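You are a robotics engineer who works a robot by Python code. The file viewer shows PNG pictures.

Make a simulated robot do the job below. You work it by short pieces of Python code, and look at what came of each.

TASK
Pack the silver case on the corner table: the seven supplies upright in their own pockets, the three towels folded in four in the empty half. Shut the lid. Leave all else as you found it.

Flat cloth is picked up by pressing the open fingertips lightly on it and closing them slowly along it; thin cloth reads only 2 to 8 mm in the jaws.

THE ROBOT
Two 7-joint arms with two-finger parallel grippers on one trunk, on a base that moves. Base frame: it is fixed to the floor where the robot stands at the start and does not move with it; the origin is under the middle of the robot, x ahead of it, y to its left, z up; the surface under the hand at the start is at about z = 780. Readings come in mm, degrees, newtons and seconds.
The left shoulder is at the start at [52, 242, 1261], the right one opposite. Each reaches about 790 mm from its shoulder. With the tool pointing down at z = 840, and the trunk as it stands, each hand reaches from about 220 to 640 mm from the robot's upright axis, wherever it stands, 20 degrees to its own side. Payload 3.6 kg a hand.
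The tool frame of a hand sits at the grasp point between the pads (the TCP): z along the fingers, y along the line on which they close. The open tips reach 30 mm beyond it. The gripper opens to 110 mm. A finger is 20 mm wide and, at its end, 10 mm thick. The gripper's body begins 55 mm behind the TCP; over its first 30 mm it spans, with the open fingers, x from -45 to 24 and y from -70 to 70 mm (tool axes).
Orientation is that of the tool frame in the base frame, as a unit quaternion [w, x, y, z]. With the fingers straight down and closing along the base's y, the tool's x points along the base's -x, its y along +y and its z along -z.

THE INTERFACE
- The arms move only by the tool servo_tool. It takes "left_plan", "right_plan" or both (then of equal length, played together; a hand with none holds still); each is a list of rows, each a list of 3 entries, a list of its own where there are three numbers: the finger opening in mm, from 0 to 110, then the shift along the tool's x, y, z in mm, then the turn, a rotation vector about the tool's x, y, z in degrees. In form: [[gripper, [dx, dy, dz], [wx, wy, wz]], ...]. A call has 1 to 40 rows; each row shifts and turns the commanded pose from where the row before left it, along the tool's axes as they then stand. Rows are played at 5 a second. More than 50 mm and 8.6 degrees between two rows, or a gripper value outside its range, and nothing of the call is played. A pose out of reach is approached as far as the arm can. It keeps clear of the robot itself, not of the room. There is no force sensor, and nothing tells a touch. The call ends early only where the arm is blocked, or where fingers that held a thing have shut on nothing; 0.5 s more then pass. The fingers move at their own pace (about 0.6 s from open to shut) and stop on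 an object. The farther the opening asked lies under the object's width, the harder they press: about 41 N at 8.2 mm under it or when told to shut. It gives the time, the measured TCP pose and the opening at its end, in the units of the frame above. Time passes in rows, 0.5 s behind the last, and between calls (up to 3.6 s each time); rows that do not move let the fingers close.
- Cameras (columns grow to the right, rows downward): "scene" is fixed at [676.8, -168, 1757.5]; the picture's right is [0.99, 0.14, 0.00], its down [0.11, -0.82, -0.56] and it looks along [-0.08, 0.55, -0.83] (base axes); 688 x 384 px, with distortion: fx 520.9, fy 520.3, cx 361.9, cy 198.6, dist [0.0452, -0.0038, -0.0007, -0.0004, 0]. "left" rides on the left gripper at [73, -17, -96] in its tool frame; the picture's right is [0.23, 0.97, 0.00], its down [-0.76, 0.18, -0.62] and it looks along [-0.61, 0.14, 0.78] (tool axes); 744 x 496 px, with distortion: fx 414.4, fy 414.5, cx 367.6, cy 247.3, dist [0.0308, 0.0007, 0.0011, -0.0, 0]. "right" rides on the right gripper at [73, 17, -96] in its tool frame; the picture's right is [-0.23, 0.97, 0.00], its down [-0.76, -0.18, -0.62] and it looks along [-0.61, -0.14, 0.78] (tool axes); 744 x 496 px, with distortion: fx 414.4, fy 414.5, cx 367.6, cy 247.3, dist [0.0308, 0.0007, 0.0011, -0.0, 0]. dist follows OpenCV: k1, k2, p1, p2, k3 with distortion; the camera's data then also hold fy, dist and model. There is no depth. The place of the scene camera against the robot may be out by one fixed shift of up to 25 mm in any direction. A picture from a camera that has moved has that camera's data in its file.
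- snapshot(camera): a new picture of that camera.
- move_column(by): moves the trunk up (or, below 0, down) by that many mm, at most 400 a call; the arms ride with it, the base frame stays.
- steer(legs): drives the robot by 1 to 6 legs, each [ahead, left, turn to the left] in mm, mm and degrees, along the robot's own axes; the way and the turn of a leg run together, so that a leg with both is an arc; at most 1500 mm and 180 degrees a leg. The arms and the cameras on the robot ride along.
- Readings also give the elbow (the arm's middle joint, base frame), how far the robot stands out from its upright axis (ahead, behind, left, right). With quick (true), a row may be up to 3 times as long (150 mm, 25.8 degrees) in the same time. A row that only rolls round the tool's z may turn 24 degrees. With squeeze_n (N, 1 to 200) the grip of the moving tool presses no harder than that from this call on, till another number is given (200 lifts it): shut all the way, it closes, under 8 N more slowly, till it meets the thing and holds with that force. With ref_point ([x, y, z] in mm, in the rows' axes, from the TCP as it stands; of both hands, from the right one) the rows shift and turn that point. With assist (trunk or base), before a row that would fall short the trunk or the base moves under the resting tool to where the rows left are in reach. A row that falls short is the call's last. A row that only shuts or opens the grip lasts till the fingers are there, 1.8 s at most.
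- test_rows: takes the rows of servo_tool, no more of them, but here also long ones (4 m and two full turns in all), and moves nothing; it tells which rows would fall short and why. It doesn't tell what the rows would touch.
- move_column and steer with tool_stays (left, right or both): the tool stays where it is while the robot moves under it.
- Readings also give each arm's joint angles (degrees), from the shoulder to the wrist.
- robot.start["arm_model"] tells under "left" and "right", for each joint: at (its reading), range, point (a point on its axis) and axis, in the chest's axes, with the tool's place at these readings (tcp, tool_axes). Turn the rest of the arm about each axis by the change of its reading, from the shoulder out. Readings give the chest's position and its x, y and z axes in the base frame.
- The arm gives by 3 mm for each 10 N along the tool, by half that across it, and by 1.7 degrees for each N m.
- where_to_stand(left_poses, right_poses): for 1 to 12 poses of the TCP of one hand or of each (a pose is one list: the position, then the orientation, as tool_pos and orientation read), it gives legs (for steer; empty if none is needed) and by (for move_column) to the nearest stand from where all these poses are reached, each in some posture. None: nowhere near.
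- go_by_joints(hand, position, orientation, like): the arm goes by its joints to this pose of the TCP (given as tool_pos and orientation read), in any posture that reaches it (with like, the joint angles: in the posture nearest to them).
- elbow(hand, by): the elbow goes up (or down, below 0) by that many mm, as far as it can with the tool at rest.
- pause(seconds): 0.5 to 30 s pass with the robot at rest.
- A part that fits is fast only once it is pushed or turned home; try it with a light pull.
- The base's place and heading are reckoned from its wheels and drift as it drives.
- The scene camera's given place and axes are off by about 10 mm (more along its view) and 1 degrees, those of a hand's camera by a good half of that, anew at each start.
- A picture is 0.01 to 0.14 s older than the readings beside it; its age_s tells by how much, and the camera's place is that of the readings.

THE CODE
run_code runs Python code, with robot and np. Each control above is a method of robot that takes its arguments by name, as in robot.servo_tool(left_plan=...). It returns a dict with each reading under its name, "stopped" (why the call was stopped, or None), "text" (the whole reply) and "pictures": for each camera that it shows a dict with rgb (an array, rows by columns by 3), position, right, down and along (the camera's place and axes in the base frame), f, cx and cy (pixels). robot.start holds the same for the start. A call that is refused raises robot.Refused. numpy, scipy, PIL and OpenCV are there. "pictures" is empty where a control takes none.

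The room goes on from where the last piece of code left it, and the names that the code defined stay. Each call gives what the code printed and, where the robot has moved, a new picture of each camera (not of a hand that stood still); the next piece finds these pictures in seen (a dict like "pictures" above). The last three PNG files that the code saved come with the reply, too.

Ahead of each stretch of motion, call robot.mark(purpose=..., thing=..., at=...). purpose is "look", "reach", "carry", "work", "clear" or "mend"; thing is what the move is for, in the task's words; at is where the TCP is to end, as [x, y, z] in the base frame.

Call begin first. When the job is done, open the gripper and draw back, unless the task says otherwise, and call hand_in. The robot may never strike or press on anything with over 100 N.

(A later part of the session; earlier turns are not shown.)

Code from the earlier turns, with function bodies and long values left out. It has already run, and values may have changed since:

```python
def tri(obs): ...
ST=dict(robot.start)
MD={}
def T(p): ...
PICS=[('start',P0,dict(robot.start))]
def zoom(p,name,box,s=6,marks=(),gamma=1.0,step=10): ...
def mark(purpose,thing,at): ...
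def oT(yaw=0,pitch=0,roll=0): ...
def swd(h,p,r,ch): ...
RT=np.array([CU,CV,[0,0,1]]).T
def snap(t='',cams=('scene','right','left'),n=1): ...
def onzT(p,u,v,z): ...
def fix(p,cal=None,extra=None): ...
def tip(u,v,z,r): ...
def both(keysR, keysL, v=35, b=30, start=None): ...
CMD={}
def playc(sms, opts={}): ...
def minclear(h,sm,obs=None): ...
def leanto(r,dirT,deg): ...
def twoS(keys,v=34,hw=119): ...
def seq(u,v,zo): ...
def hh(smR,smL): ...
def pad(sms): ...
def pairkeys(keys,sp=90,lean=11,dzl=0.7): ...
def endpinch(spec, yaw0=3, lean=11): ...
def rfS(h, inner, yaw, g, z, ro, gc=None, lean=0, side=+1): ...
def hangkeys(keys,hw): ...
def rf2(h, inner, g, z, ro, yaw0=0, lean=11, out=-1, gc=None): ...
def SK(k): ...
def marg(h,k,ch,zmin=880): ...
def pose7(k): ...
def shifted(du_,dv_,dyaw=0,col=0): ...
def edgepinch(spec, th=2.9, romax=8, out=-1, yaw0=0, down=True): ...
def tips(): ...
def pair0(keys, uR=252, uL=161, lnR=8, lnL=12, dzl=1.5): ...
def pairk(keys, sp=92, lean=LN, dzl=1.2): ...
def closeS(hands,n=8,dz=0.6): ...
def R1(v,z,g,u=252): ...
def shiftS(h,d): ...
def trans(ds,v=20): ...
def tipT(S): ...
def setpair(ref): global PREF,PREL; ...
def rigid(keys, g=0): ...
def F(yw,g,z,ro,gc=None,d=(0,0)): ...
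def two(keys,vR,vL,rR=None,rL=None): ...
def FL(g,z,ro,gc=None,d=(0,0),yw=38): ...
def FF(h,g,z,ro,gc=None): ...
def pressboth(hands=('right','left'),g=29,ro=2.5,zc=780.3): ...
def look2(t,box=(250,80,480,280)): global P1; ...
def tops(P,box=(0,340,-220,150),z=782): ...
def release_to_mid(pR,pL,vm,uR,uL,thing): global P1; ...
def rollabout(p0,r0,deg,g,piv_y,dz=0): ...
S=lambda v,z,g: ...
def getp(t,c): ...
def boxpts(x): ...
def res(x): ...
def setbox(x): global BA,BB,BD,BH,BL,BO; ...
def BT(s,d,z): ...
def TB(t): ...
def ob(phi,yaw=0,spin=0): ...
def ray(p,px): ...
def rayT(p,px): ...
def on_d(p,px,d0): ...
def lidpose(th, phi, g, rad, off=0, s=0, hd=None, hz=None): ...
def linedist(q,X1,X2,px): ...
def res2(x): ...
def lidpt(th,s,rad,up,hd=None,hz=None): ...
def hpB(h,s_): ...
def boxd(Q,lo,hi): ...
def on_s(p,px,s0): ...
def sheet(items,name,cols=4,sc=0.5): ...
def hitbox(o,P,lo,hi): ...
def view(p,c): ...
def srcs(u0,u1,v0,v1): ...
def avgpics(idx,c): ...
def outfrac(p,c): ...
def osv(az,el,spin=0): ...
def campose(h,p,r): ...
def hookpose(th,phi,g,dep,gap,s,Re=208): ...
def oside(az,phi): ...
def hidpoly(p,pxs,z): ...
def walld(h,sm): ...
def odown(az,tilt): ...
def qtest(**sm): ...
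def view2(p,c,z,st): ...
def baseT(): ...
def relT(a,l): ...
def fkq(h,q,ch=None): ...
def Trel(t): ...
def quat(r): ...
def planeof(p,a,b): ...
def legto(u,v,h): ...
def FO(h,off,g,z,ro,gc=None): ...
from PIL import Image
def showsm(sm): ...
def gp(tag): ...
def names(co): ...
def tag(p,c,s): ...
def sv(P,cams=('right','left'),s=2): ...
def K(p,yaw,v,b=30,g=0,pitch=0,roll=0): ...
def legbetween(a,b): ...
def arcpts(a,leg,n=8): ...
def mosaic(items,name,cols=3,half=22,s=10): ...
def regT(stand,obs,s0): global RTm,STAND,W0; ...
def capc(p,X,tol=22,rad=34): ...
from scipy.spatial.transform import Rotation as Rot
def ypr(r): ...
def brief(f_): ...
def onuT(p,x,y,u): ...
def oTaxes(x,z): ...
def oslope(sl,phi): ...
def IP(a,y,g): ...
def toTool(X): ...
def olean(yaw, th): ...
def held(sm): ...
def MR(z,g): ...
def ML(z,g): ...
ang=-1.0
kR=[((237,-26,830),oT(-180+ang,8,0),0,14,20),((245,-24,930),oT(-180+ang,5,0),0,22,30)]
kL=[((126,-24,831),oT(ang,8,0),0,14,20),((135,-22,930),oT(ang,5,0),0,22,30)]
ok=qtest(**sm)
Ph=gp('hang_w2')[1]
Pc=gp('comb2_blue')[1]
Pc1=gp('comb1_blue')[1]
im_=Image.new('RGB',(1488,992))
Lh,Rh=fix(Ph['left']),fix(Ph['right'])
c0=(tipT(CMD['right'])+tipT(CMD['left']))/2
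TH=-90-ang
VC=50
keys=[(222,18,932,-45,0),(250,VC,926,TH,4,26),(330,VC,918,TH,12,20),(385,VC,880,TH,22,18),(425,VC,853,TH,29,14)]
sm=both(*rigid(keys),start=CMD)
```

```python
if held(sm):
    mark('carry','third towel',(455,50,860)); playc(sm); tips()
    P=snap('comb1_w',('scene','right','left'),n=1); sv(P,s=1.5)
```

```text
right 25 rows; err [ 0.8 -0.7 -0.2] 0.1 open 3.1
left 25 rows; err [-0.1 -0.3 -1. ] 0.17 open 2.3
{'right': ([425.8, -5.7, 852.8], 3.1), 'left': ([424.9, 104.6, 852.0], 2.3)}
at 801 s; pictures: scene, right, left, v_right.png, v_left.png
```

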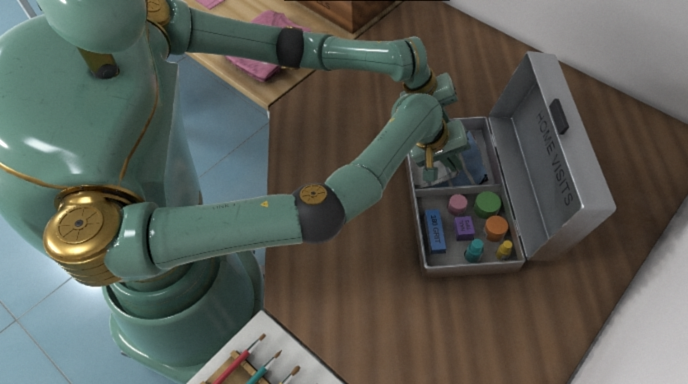

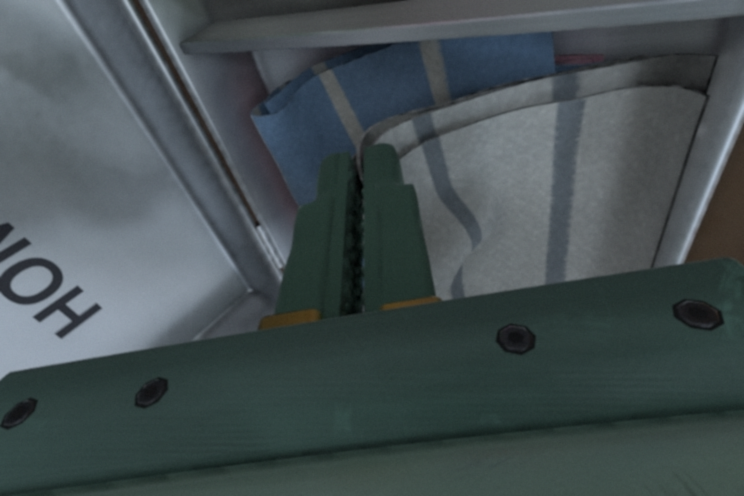

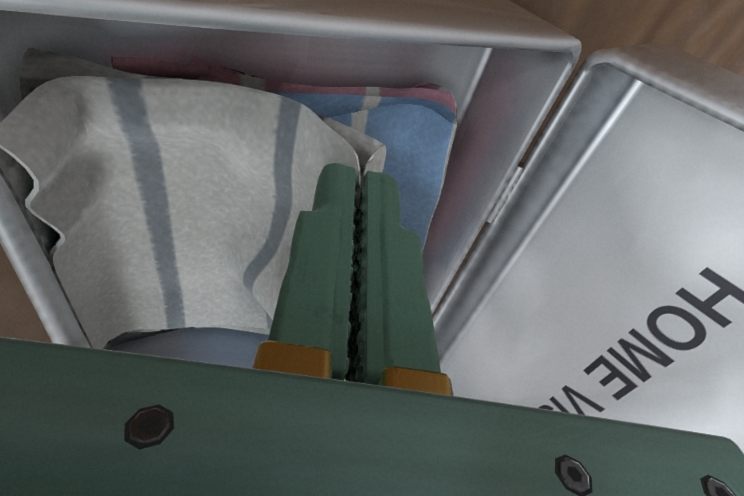

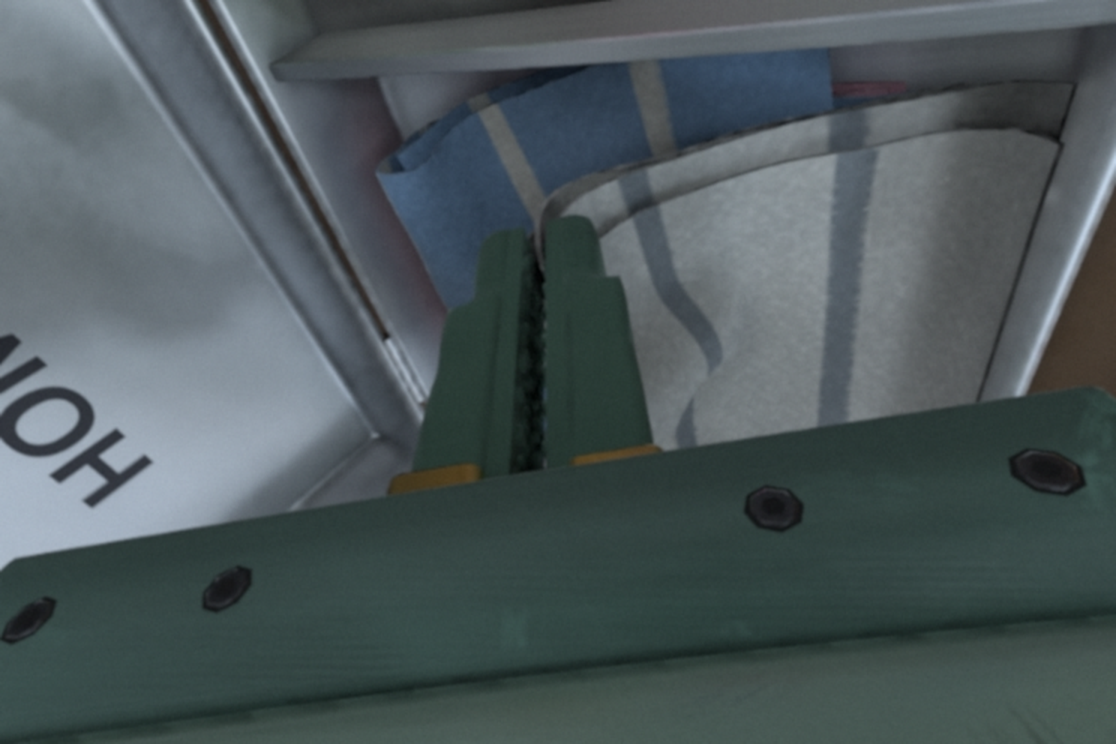

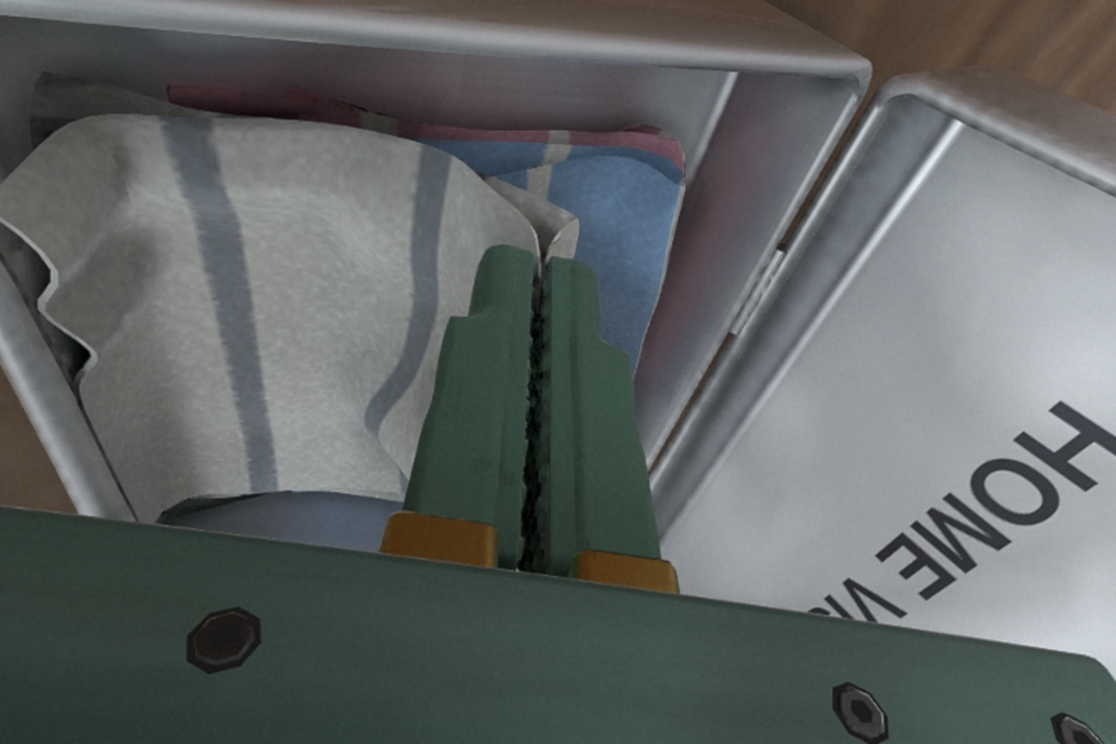

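```python
sm=both(*rigid([(450,VC,846,TH,34,12),(474,VC,835,TH,38,10)]),start=CMD)
ok=qtest(**sm); print(ok,held(sm),minclear('right',sm['right']),minclear('left',sm['left']))
if ok[0] and held(sm):
    playc(sm); tips()
    P=snap('comb2_w',('scene','right','left'),n=1); sv(P,s=1.5)
```

```text
(True, 'every row is in reach') True {'front': (44, 4), 'left': (113, 5), 'back': (39, 5), 'div': (27, 5), 'sup': (30, 5), 'tall': (71, 5), 'lid': (46, 5), 'table': (47, 5)} {'front': (44, 4), 'left': (26, 4), 'back': (39, 5), 'div': (115, 5), 'sup': (122, 5), 'tall': (235, 5), 'lid': (46, 5), 'table': (47, 5)}
right 6 rows; err [ 0.2  0.  -0.4] 0.41 open 3.1
left 6 rows; err [-0.3  0.4 -1. ] 0.23 open 2.0
{'right': ([474.0, -5.1, 834.4], 3.1), 'left': ([473.7, 105.4, 834.0], 2.0)}
at 803 s; pictures: scene, right, left, v_right.png, v_left.png
```

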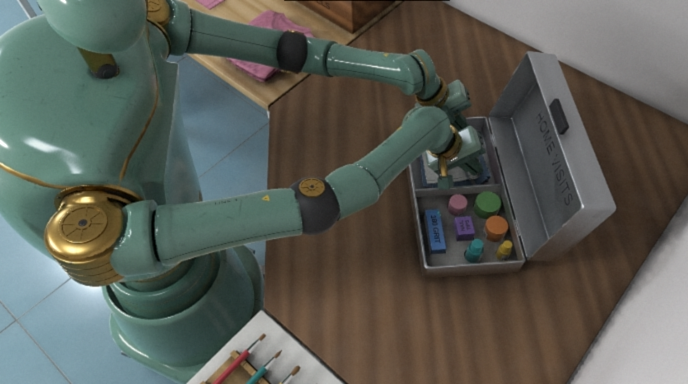

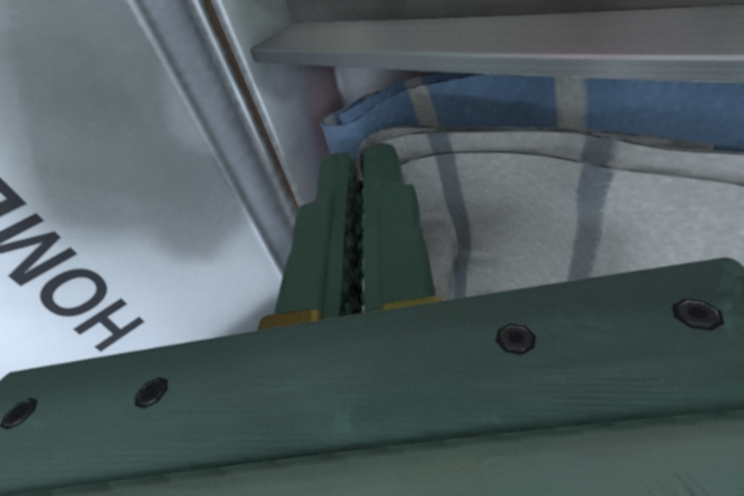

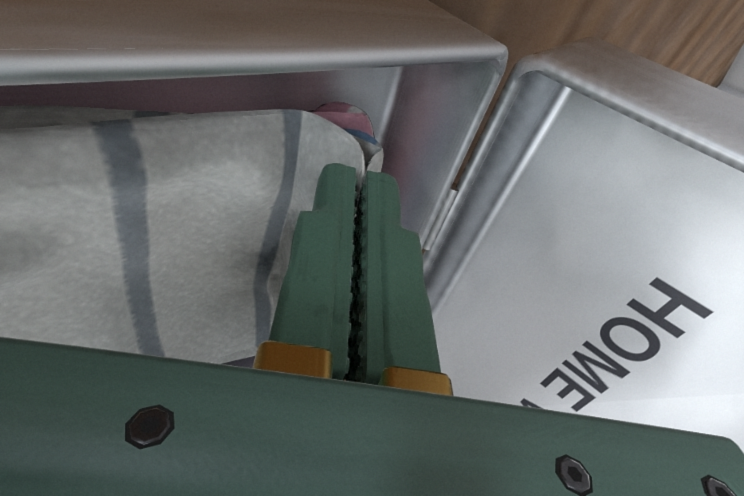

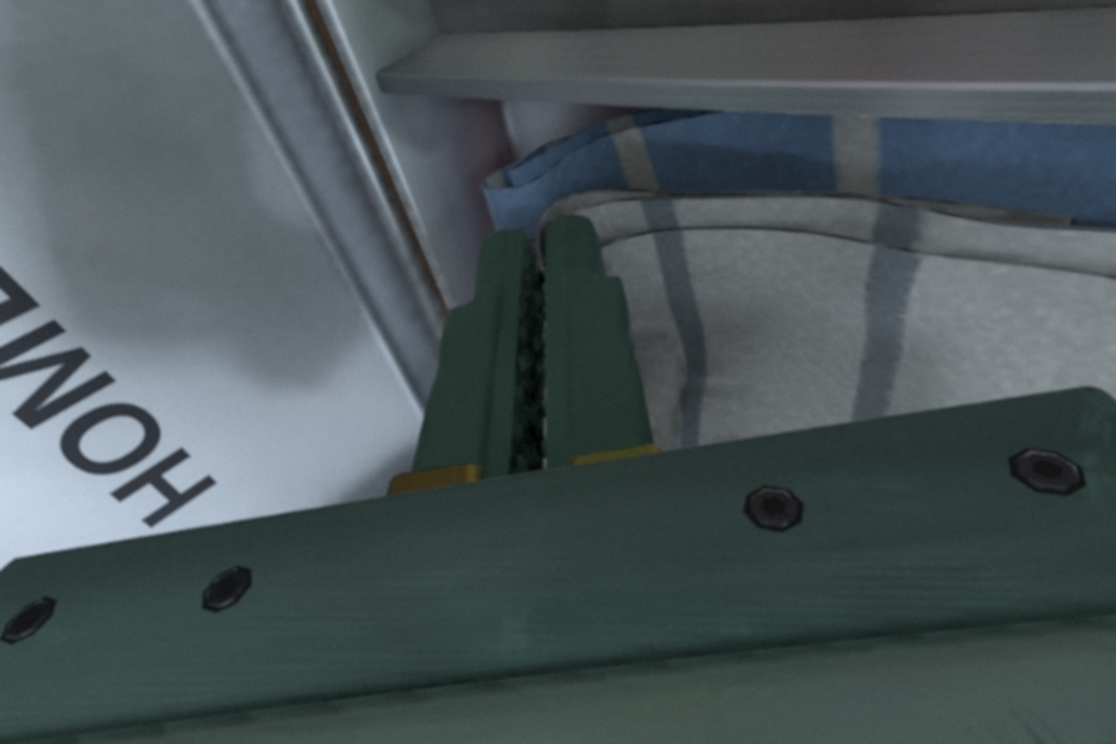

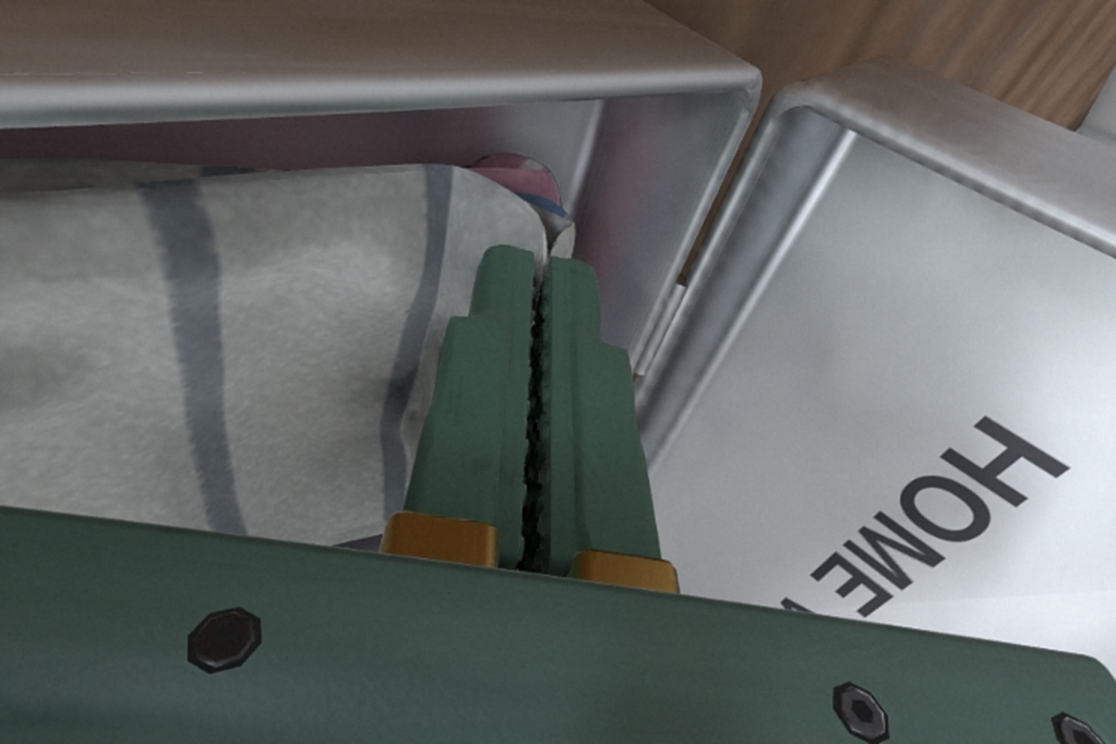

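```python
Ps_=gp('slip_pre')[1]['left']; Ps2=gp('slip_in')[1]['left']; Sd=gp('dropped_w')[1]['scene']
zoom(Ps_,'z1.png',(440,120,744,370),s=4,gamma=0.8)
zoom(Sd,'z2.png',(480,40,630,275),s=5,gamma=0.8)
zoom(Sd,'z3.png',(540,90,580,142),s=18,gamma=0.7,step=5)
```

```text
at 803 s; pictures: z1.png, z2.png, z3.png
```

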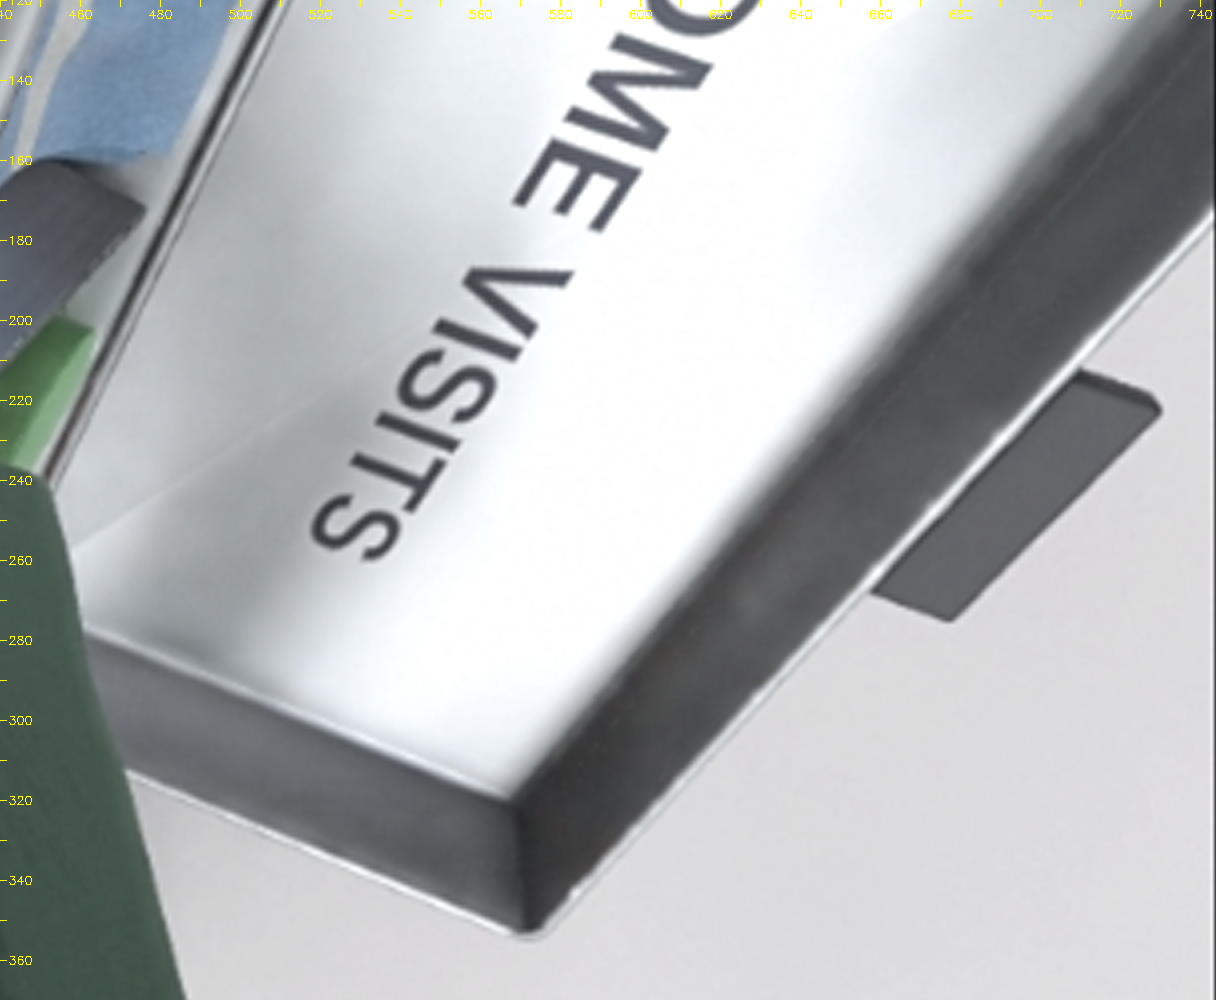

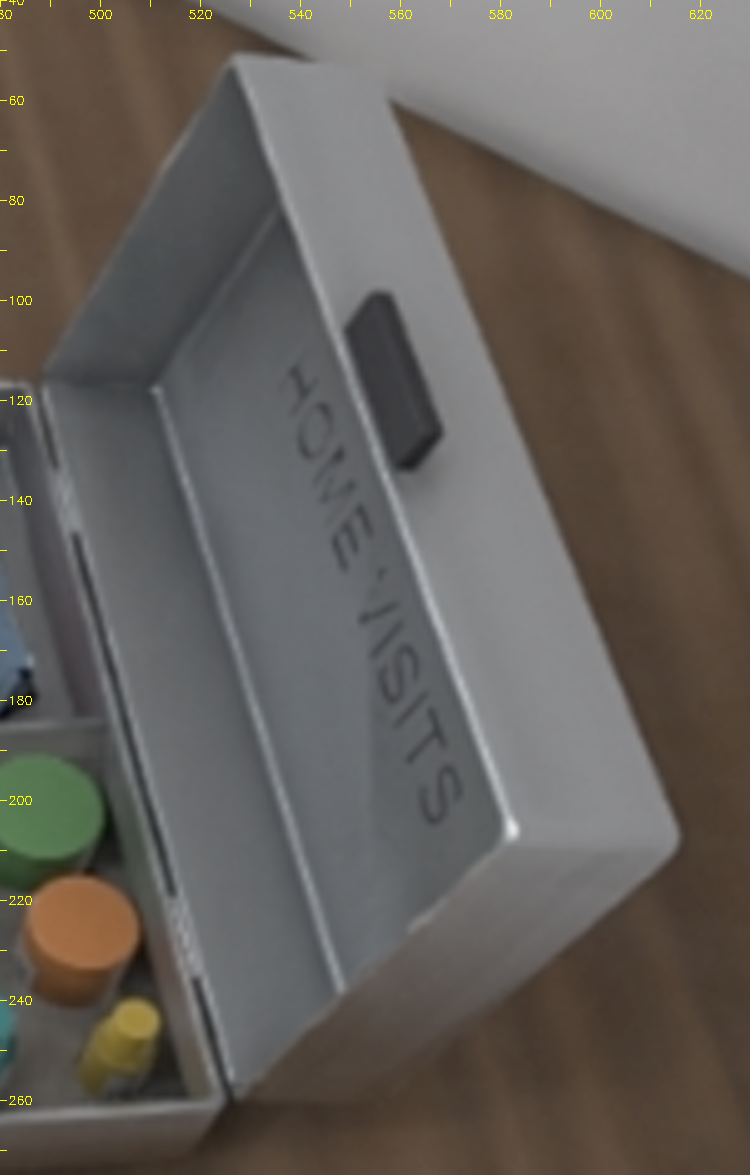

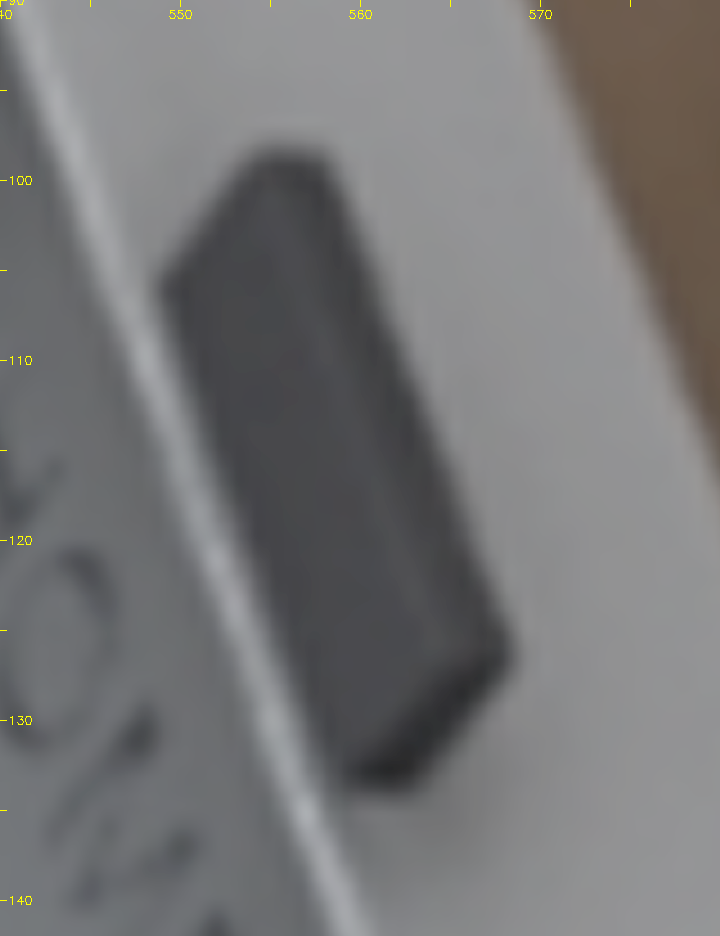

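```python
S_,Ls=fix(Sd),fix(Ps_)
pts={}
for nm_,(a_,b_) in dict(tabL=((554,98.2),(730.5,222.5)),tabR=((564.5,126.5),(677,275.5)),rimR=((582,207),(573,354.5)),innerR=((548,238),(461,278)) ).items():
    q_=tri([(S_,*a_),(Ls,*b_)]); pts[nm_]=T(q_[0]); print(nm_,np.round(pts[nm_],1),np.round(q_[1],1))
def onvT(p,x,y,v):
    o,d=rayT(p,(x,y)); return o+d*(v-o[1])/d[1]
vr=pts['tabR'][1]
print('tab root R',np.round(onvT(Sd,558.7,133.5,vr),1),np.round(onvT(Sd,562.8,133.9,vr),1),'top back',np.round(onvT(Sd,568.7,126.5,vr),1))
print('lid R outer top',np.round(onvT(Sd,616,208,-226),1),'rim',np.round(onvT(Sd,582,207,-226),1),'rim low',np.round(onvT(Sd,528,260,-226),1),'L rim',np.round(onvT(Sd,526.5,51,146),1))
print('case top corners',[np.round(onzT(Sd,x_,y_,829),1) for x_,y_ in ((525,260),(486,116.5),(423,268),(403.2,121.7))])
print('hinges',[np.round(onzT(Sd,x_,y_,829),1) for x_,y_ in ((493,139),(516.5,227))])
```

```text
tabL [ 574.5   -1.  1045.7] [0.1 0.1]
tabR [ 575.7  -68.6 1044.6] [0.1 0.1]
rimR [ 572.1 -219.5 1018.6] [1.5 1.5]
innerR [ 570.4 -194.4  858.6] [0.6 0.6]
tab root R [ 571.5  -68.6 1025.6] [ 579.6  -68.6 1023.8] top back [ 583.4  -68.6 1044. ]
lid R outer top [ 626.9 -226.  1017.4] rim [ 566.5 -226.  1027.1] rim low [ 530.9 -226.   832. ] L rim [ 563.2  146.  1027.6]
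case top corners [array([ 526.2, -224.3,  829. ]), array([523.3, 150. , 829. ]), array([ 323.6, -228.2,  829. ]), array([327.1, 147.4, 829. ])]
hinges [array([526. ,  81.9, 829. ]), array([ 526.8, -149.6,  829. ])]
at 803 s; pictures: none, as the robot has not moved
```

```python
HG=np.array([527.,829.]); A0=101.5
def lidpt(r,n,ang):
    a=np.radians(ang); er=np.array([-np.cos(a),np.sin(a)]); en=np.array([np.sin(a),np.cos(a)])
    return HG+r*er+n*en
print(lidpt(221,3.5,A0),lidpt(221,11.5,A0),lidpt(201,0,A0),lidpt(201,60,A0),lidpt(221,3.5,0))
def oside_(al,yaw=0): return Rot.from_euler('z',yaw,degrees=True)*leanto(oT(-180,0,0),(1,0,0),-al)
chs=None
for h_ in ('right','left'):
    for al in (50,55,60,65,70,75):
        r_=oside_(al); a_=RT.T@r_.apply([0,0,1]); P_=lidpt(215,7.5,A0); tp=np.array([P_[0],-35,P_[1]])+a_*7
        try: d_=swd(h_,tip(*tp,r_),r_,None)
        except Exception as ex: d_=str(ex)[:60]
        print(h_,al,np.round(tp),d_)
brief(swd)
```

```text
[ 574.5 1044.9] [ 582.3 1043.3] [ 567.1 1026. ] [ 625.9 1014. ] [306.  832.5]
right 50 [ 583.  -35. 1034.] cannot unpack non-iterable NoneType object
right 55 [ 583.  -35. 1034.] cannot unpack non-iterable NoneType object
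right 60 [ 583.  -35. 1035.] cannot unpack non-iterable NoneType object
right 65 [ 584.  -35. 1035.] cannot unpack non-iterable NoneType object
right 70 [ 584.  -35. 1036.] cannot unpack non-iterable NoneType object
right 75 [ 584.  -35. 1036.] cannot unpack non-iterable NoneType object
left 50 [ 583.  -35. 1034.] cannot unpack non-iterable NoneType object
left 55 [ 583.  -35. 1034.] cannot unpack non-iterable NoneType object
left 60 [ 583.  -35. 1035.] cannot unpack non-iterable NoneType object
left 65 [ 584.  -35. 1035.] cannot unpack non-iterable NoneType object
left 70 [ 584.  -35. 1036.] cannot unpack non-iterable NoneType object
left 75 [ 584.  -35. 1036.] cannot unpack non-iterable NoneType object
swd ch c, Rc= np linalg norm p 190 r apply (0, 0, 1 CALL * - c, Rc MD h [] 'pt' [] 1 [] @ + - CALL RETURN_VALUE
at 803 s; pictures: none, as the robot has not moved
```

```python
chs=(np.array(ST['chest position']),np.array(ST['chest axes']).T if np.array(ST['chest axes']).shape==(3,3) else np.array(ST['chest axes']).reshape(3,3).T)
for h_ in ('right','left'):
    print(h_,[(al,round(swd(h_,tip(584,-35,1035,oside_(al)),oside_(al),chs))) for al in (50,55,60,65,70,75,80)], np.round(T(chs[0]+chs[1]@MD[h_]['pt'][1])))
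print(ST['trunk travel left (down, up)'])
```

```text
right [(50, 646), (55, 634), (60, 623), (65, 613), (70, 606), (75, 600), (80, 597)] [-177. -279. 1093.]
left [(50, 657), (55, 645), (60, 634), (65, 624), (70, 617), (75, 611), (80, 608)] [-191.  204. 1093.]
[-211.0, 552.0]
at 803 s; pictures: none, as the robot has not moved
```

```python
seen_=set()
for e_ in [('start',None,robot.start)]+PICS:
    st_=e_[2]
    try:
        b_=st_['robot x, y, heading']; c_=np.array(st_['chest position']); h_=np.radians(b_[2])
        ah=(c_[0]-b_[0])*np.cos(h_)+(c_[1]-b_[1])*np.sin(h_)
        ax=np.array(st_['chest axes']).reshape(3,3)
        k_=round(c_[2]/15)
        if k_ not in seen_: seen_.add(k_); print(e_[0],round(ah),round(c_[2]),np.round(ax[0],2),st_['trunk travel left (down, up)'],st_['stands out'])
    except Exception as ex: pass
def poseW(tp,r_):
    q_=r_.as_quat(); return [*np.round(tip(*tp,r_),1).tolist(),*[float(x) for x in (q_[3],*q_[:3])]]
for al in (65,72):
    r_=oside_(al)
    o_=robot.where_to_stand(right_poses=[poseW((584,-35,1035),r_),poseW((420,-35,1015),r_),poseW((318,-35,838),r_)])
    print(al,o_['text'][:400])
```

```text
start 31 1263 [ 1.   0.  -0.1] [-376.0, 387.0] [420.0, 270.0, 610.0, 320.0]
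col 86 1092 [ 0.9  0.2 -0.2] [-206.0, 557.0] [470.0, 320.0, 550.0, 320.0]
after_orange 66 1151 [ 0.9  0.4 -0.2] [-265.0, 498.0] [770.0, 330.0, 550.0, 330.0]
65 legs: [[75.0, 0.0, 0.0], [0.0, 0.0, 15.0]]
by: 0.0
72 legs: [[75.0, 0.0, 0.0], [0.0, 0.0, 15.0]]
by: 0.0
at 803 s; pictures: scene
```

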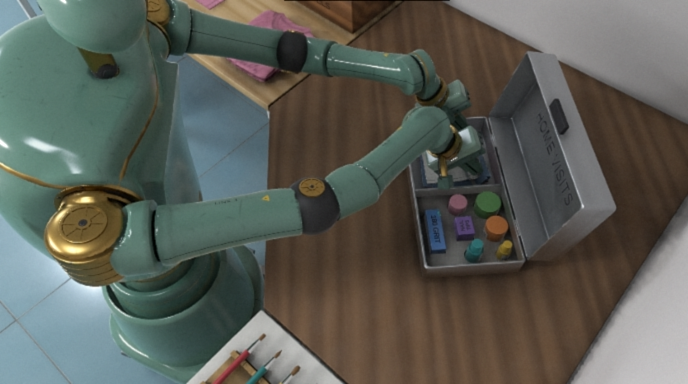

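```python
Pq=gp('laid_w4')[1]; Pc13=gp('c13')[1]
zoom(Pc13['scene'],'z1.png',(90,40,300,384),s=3.5,gamma=0.7)
Pe=gp('slip_pre')[1]
for z_ in (100,250,400,700,800,900,1000):
    print(z_,[np.round(onzT(Pc13['scene'],x_,y_,z_)).tolist() for x_,y_ in ((203,215),(177,70),(255,310))])
print(np.round(T(fix(Pq['right'])['position'])),np.round(T(fix(Pq['left'])['position'])))
for z_ in (100,300,700,800,850): print(z_,[np.round(onzT(Pq['right'],x_,y_,z_)).tolist() for x_,y_ in ((657,200),(452,30),(480,120))],[np.round(onzT(Pq['left'],x_,y_,z_)).tolist() for x_,y_ in ((74,230),(288,30),(258,130))])
```

```text
100 [[-338.0, 371.0, 100.0], [-518.0, 1133.0, 100.0], [-132.0, -10.0, 100.0]]
250 [[-292.0, 279.0, 250.0], [-456.0, 972.0, 250.0], [-105.0, -68.0, 250.0]]
400 [[-246.0, 186.0, 400.0], [-394.0, 811.0, 400.0], [-78.0, -126.0, 400.0]]
700 [[-155.0, 2.0, 700.0], [-270.0, 489.0, 700.0], [-24.0, -242.0, 700.0]]
800 [[-124.0, -60.0, 800.0], [-229.0, 381.0, 800.0], [-5.0, -280.0, 800.0]]
900 [[-94.0, -121.0, 900.0], [-187.0, 274.0, 900.0], [13.0, -319.0, 900.0]]
1000 [[-63.0, -183.0, 1000.0], [-146.0, 166.0, 1000.0], [31.0, -358.0, 1000.0]]
[  18. -202.  994.] [ 21. 143. 985.]
100 [[-564.0, 506.0, 100.0], [-104.0, 4.0, 100.0], [-148.0, 197.0, 100.0]] [[-577.0, -649.0, 100.0], [-92.0, -52.0, 100.0], [-135.0, -266.0, 100.0]]
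300 [[-433.0, 348.0, 300.0], [-77.0, -42.0, 300.0], [-111.0, 108.0, 300.0]] [[-442.0, -470.0, 300.0], [-66.0, -8.0, 300.0], [-99.0, -173.0, 300.0]]
700 [[-173.0, 31.0, 700.0], [-22.0, -134.0, 700.0], [-36.0, -71.0, 700.0]] [[-172.0, -112.0, 700.0], [-15.0, 80.0, 700.0], [-29.0, 11.0, 700.0]]
800 [[-108.0, -49.0, 800.0], [-8.0, -158.0, 800.0], [-18.0, -116.0, 800.0]] [[-104.0, -23.0, 800.0], [-2.0, 102.0, 800.0], [-11.0, 57.0, 800.0]]
850 [[-75.0, -88.0, 850.0], [-1.0, -169.0, 850.0], [-8.0, -138.0, 850.0]] [[-70.0, 22.0, 850.0], [4.0, 113.0, 850.0], [-3.0, 80.0, 850.0]]
at 803 s; pictures: z1.png
```

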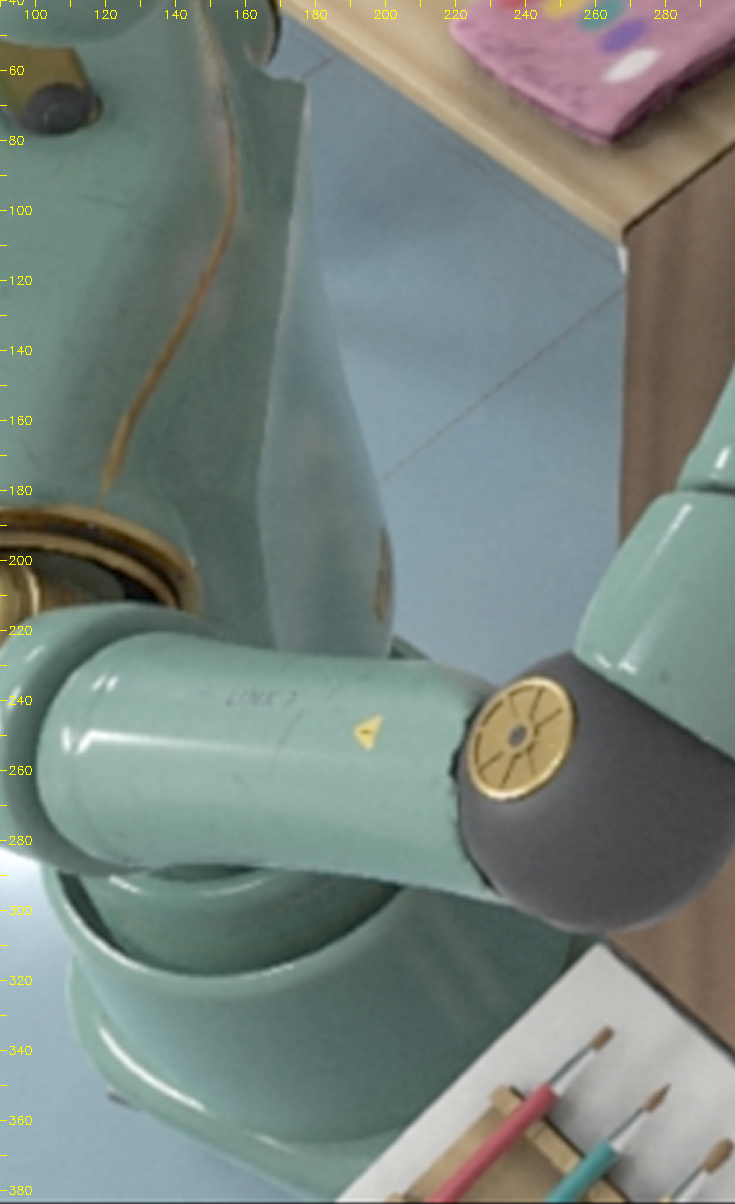

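```python
keys=[(484,VC,839,TH,36,5,0,24),(491,VC,852,TH,34,8,8,26),(484,VC,880,TH,33,16,15,28),(425,VC,940,TH,28,26,30,28)]
sm=both(*rigid(keys),start=CMD)
ok=qtest(**sm); print(ok,len(sm['right']),[round(s_[2]) for s_ in sm['right']],min(hh(sm['right'],sm['left'])),minclear('right',sm['right']),minclear('left',sm['left']))
```

```text
(True, 'every row is in reach') 11 [9, 19, 24, 25, 26, 27, 28, 28, 28, 28, 28] 35 {'front': (50, 0), 'left': (114, 0), 'back': (27, 2), 'div': (26, 0), 'sup': (33, 0), 'tall': (71, 0), 'lid': (27, 3), 'table': (44, 1)} {'front': (50, 0), 'left': (26, 1), 'back': (27, 2), 'div': (116, 0), 'sup': (123, 0), 'tall': (235, 1), 'lid': (27, 3), 'table': (44, 1)}
at 803 s; pictures: scene
```

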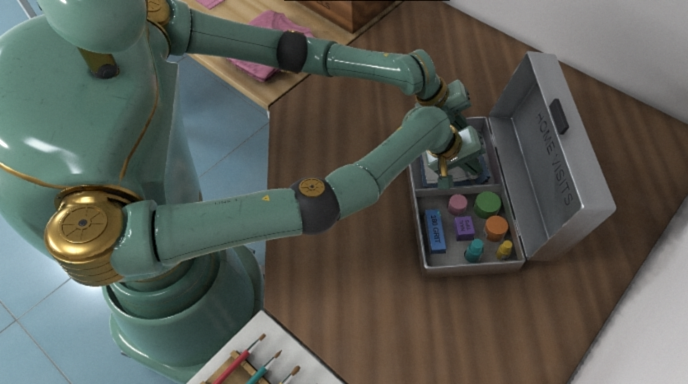

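```python
mark('clear','third towel',(411,50,966)); playc(sm); tips()
P=snap('white_in',('scene','right','left'),n=3); sv(P,s=1.6)
```

```text
right 11 rows; err [ 0.9 -0.2 -1.3] 0.24 open 27.3
left 11 rows; err [ 0.5  0.5 -1.3] 0.19 open 26.9
{'right': ([425.8, -5.3, 938.7], 27.3), 'left': ([425.5, 105.4, 938.7], 26.9)}
at 806 s; pictures: scene, right, left, v_right.png, v_left.png
```

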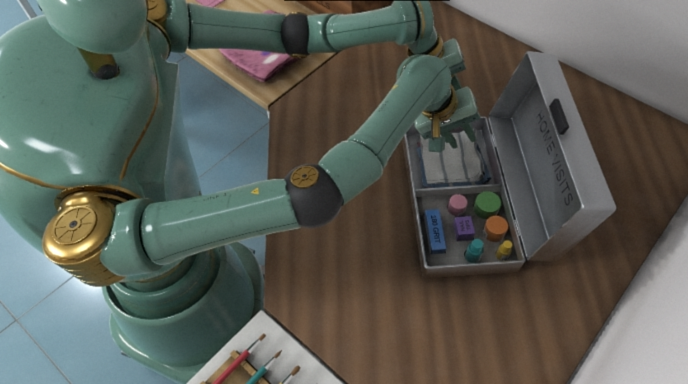

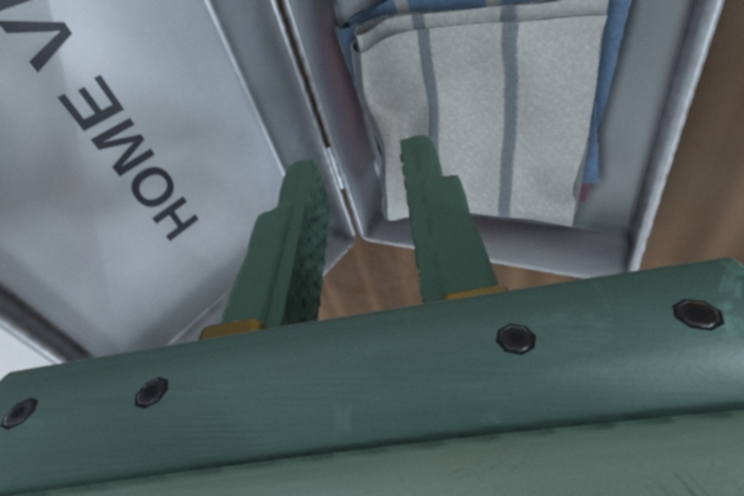

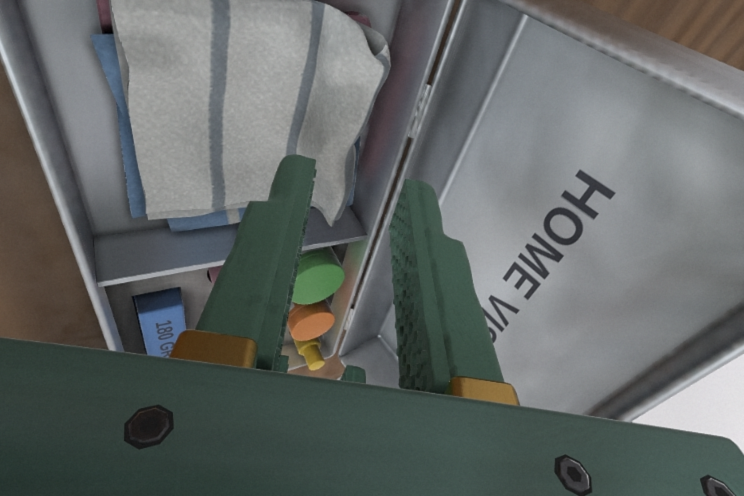

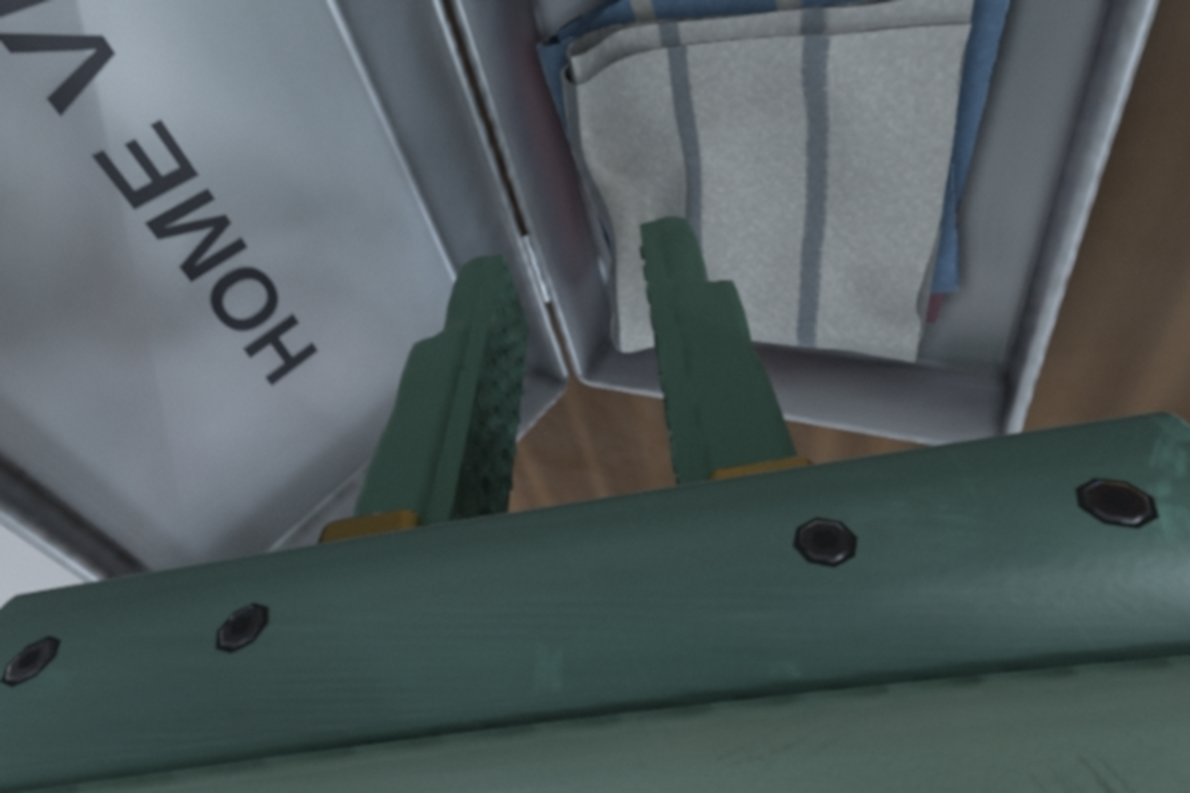

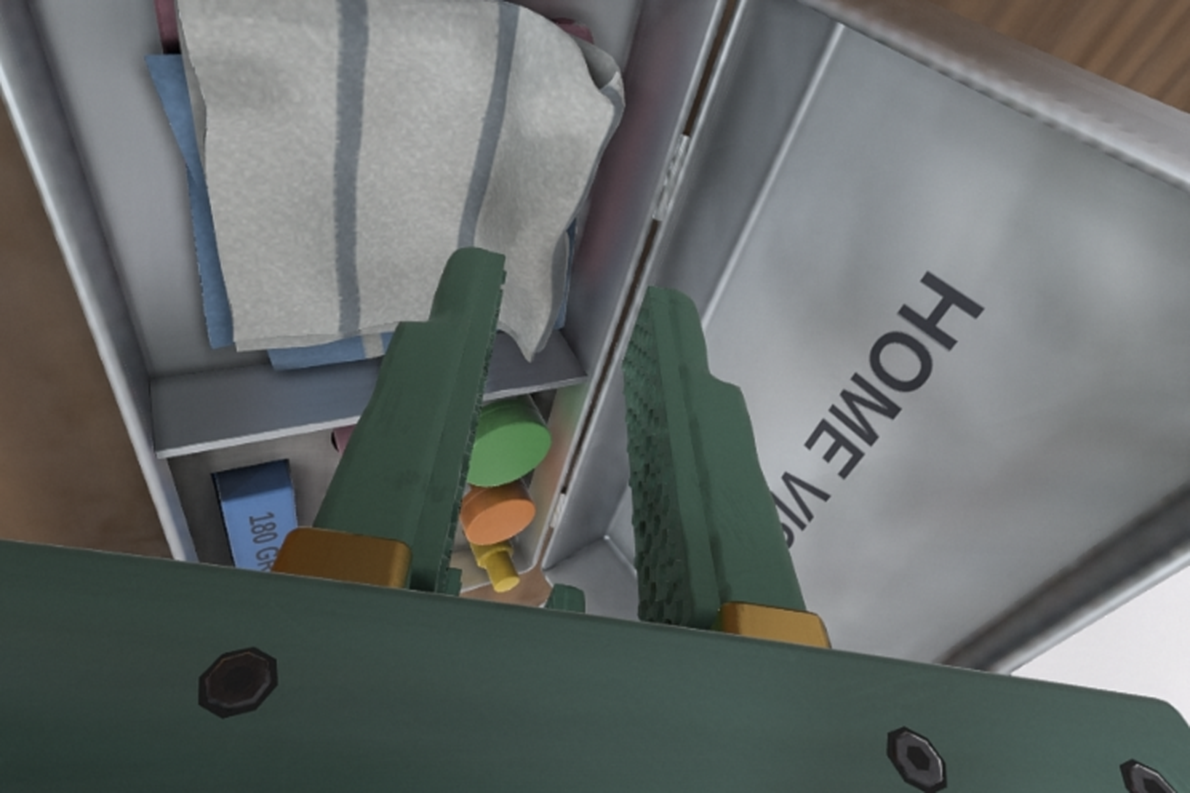

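```python
L_,R_=fix(P['left']),fix(P['right'])
zoom(P['left'],'z1.png',(80,0,410,260),s=3.5,gamma=0.8); zoom(P['right'],'z2.png',(320,0,650,260),s=3.5,gamma=0.8)
for a_,b_ in (((386,220),(386,62)),((354,45),(331,226)),((606,14),(146,205)),((505,215),(221,0)),((510,22),(219,199))):
    q_=tri([(R_,*a_),(L_,*b_)]); print(np.round(T(q_[0]),1),np.round(q_[1],1))
for z_ in (815,825): print([np.round(onzT(P['right'],x_,y_,z_)).tolist() for x_,y_ in ((572,224),(505,216),(386,220))])
```

```text
[486.3 110.4 843.5] [0.7 0.7]
[481.4 -10.5 836.5] [0.4 0.4]
[366.6  -2.9 801.7] [0.8 0.8]
[410.2 120.6 810.6] [1.6 1.6]
[409.8  -3.4 802. ] [1.2 1.2]
[[366.0, 117.0, 815.0], [407.0, 117.0, 815.0], [505.0, 138.0, 815.0]]
[[365.0, 108.0, 825.0], [405.0, 108.0, 825.0], [498.0, 128.0, 825.0]]
at 806 s; pictures: z1.png, z2.png
```

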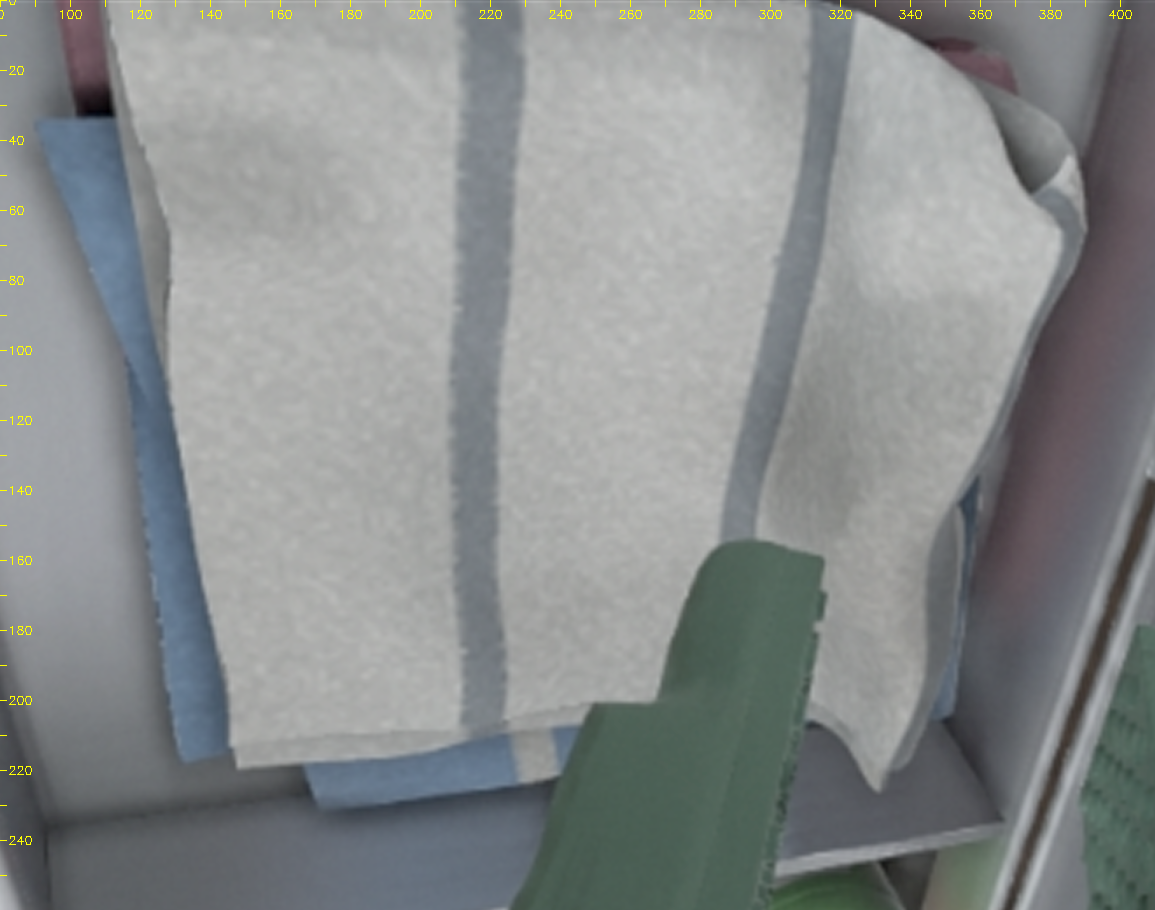

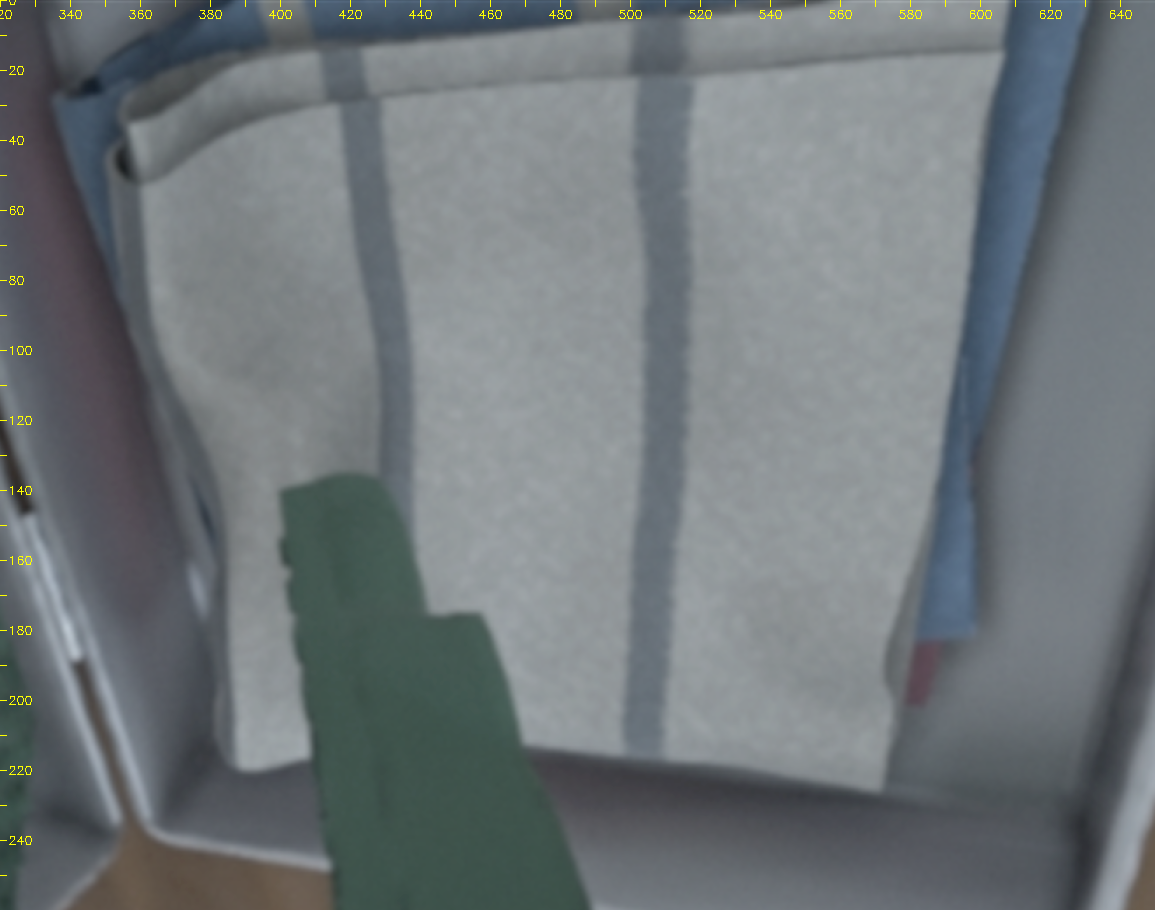

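```python
keys=[(460,VC,856,TH,32,26,15,0),(474,VC,839,TH,30,11,8,0),(484,VC,827,TH,25,8,5,0),(488,VC,816,TH,20,6,0,0)]
sm=both(*rigid(keys),start=CMD)
for h_ in sm: sm[h_]=sm[h_]+[sm[h_][-1]]
print([(tuple(np.round(tipT(s_))[[0,2]].tolist()),round(s_[2])) for s_ in sm['right']])
ok=qtest(**sm); print(ok,min(hh(sm['right'],sm['left'])),minclear('right',sm['right']),minclear('left',sm['left']))
```

```text
[((428.0, 934.0), 26), ((435.0, 917.0), 20), ((444.0, 895.0), 13), ((453.0, 872.0), 5), ((460.0, 857.0), 0), ((466.0, 849.0), 0), ((473.0, 841.0), 0), ((477.0, 835.0), 0), ((482.0, 829.0), 0), ((485.0, 824.0), 0), ((487.0, 819.0), 0), ((488.0, 816.0), 0), ((488.0, 816.0), 0)]
(False, 'left hand would fall short: row 12 (row 12: the arm is stretched; short by 3.0 mm and 1.0 degrees; the last pose is in reach with the trunk moved by -150.0 mm; with assist the robot looks for a place from which the rows are in reach)\nright hand would fall short: row 8, 9, 10, 11 (row 8: the arm is stretched; short by 5.0 mm and 1.0 degrees; the last pose is in reach with the trunk moved by -100.0 mm; with assist the robot looks for a place from which the rows are in reach)') 35 {'front': (61, 6), 'left': (118, 10), 'back': (23, 11), 'div': (25, 10), 'sup': (31, 11), 'tall': (71, 12), 'lid': (24, 11), 'table': (30, 11)} {'front': (61, 6), 'left': (23, 12), 'back': (23, 11), 'div': (121, 12), 'sup': (126, 10), 'tall': (234, 10), 'lid': (24, 11), 'table': (30, 11)}
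at 806 s; pictures: scene
```

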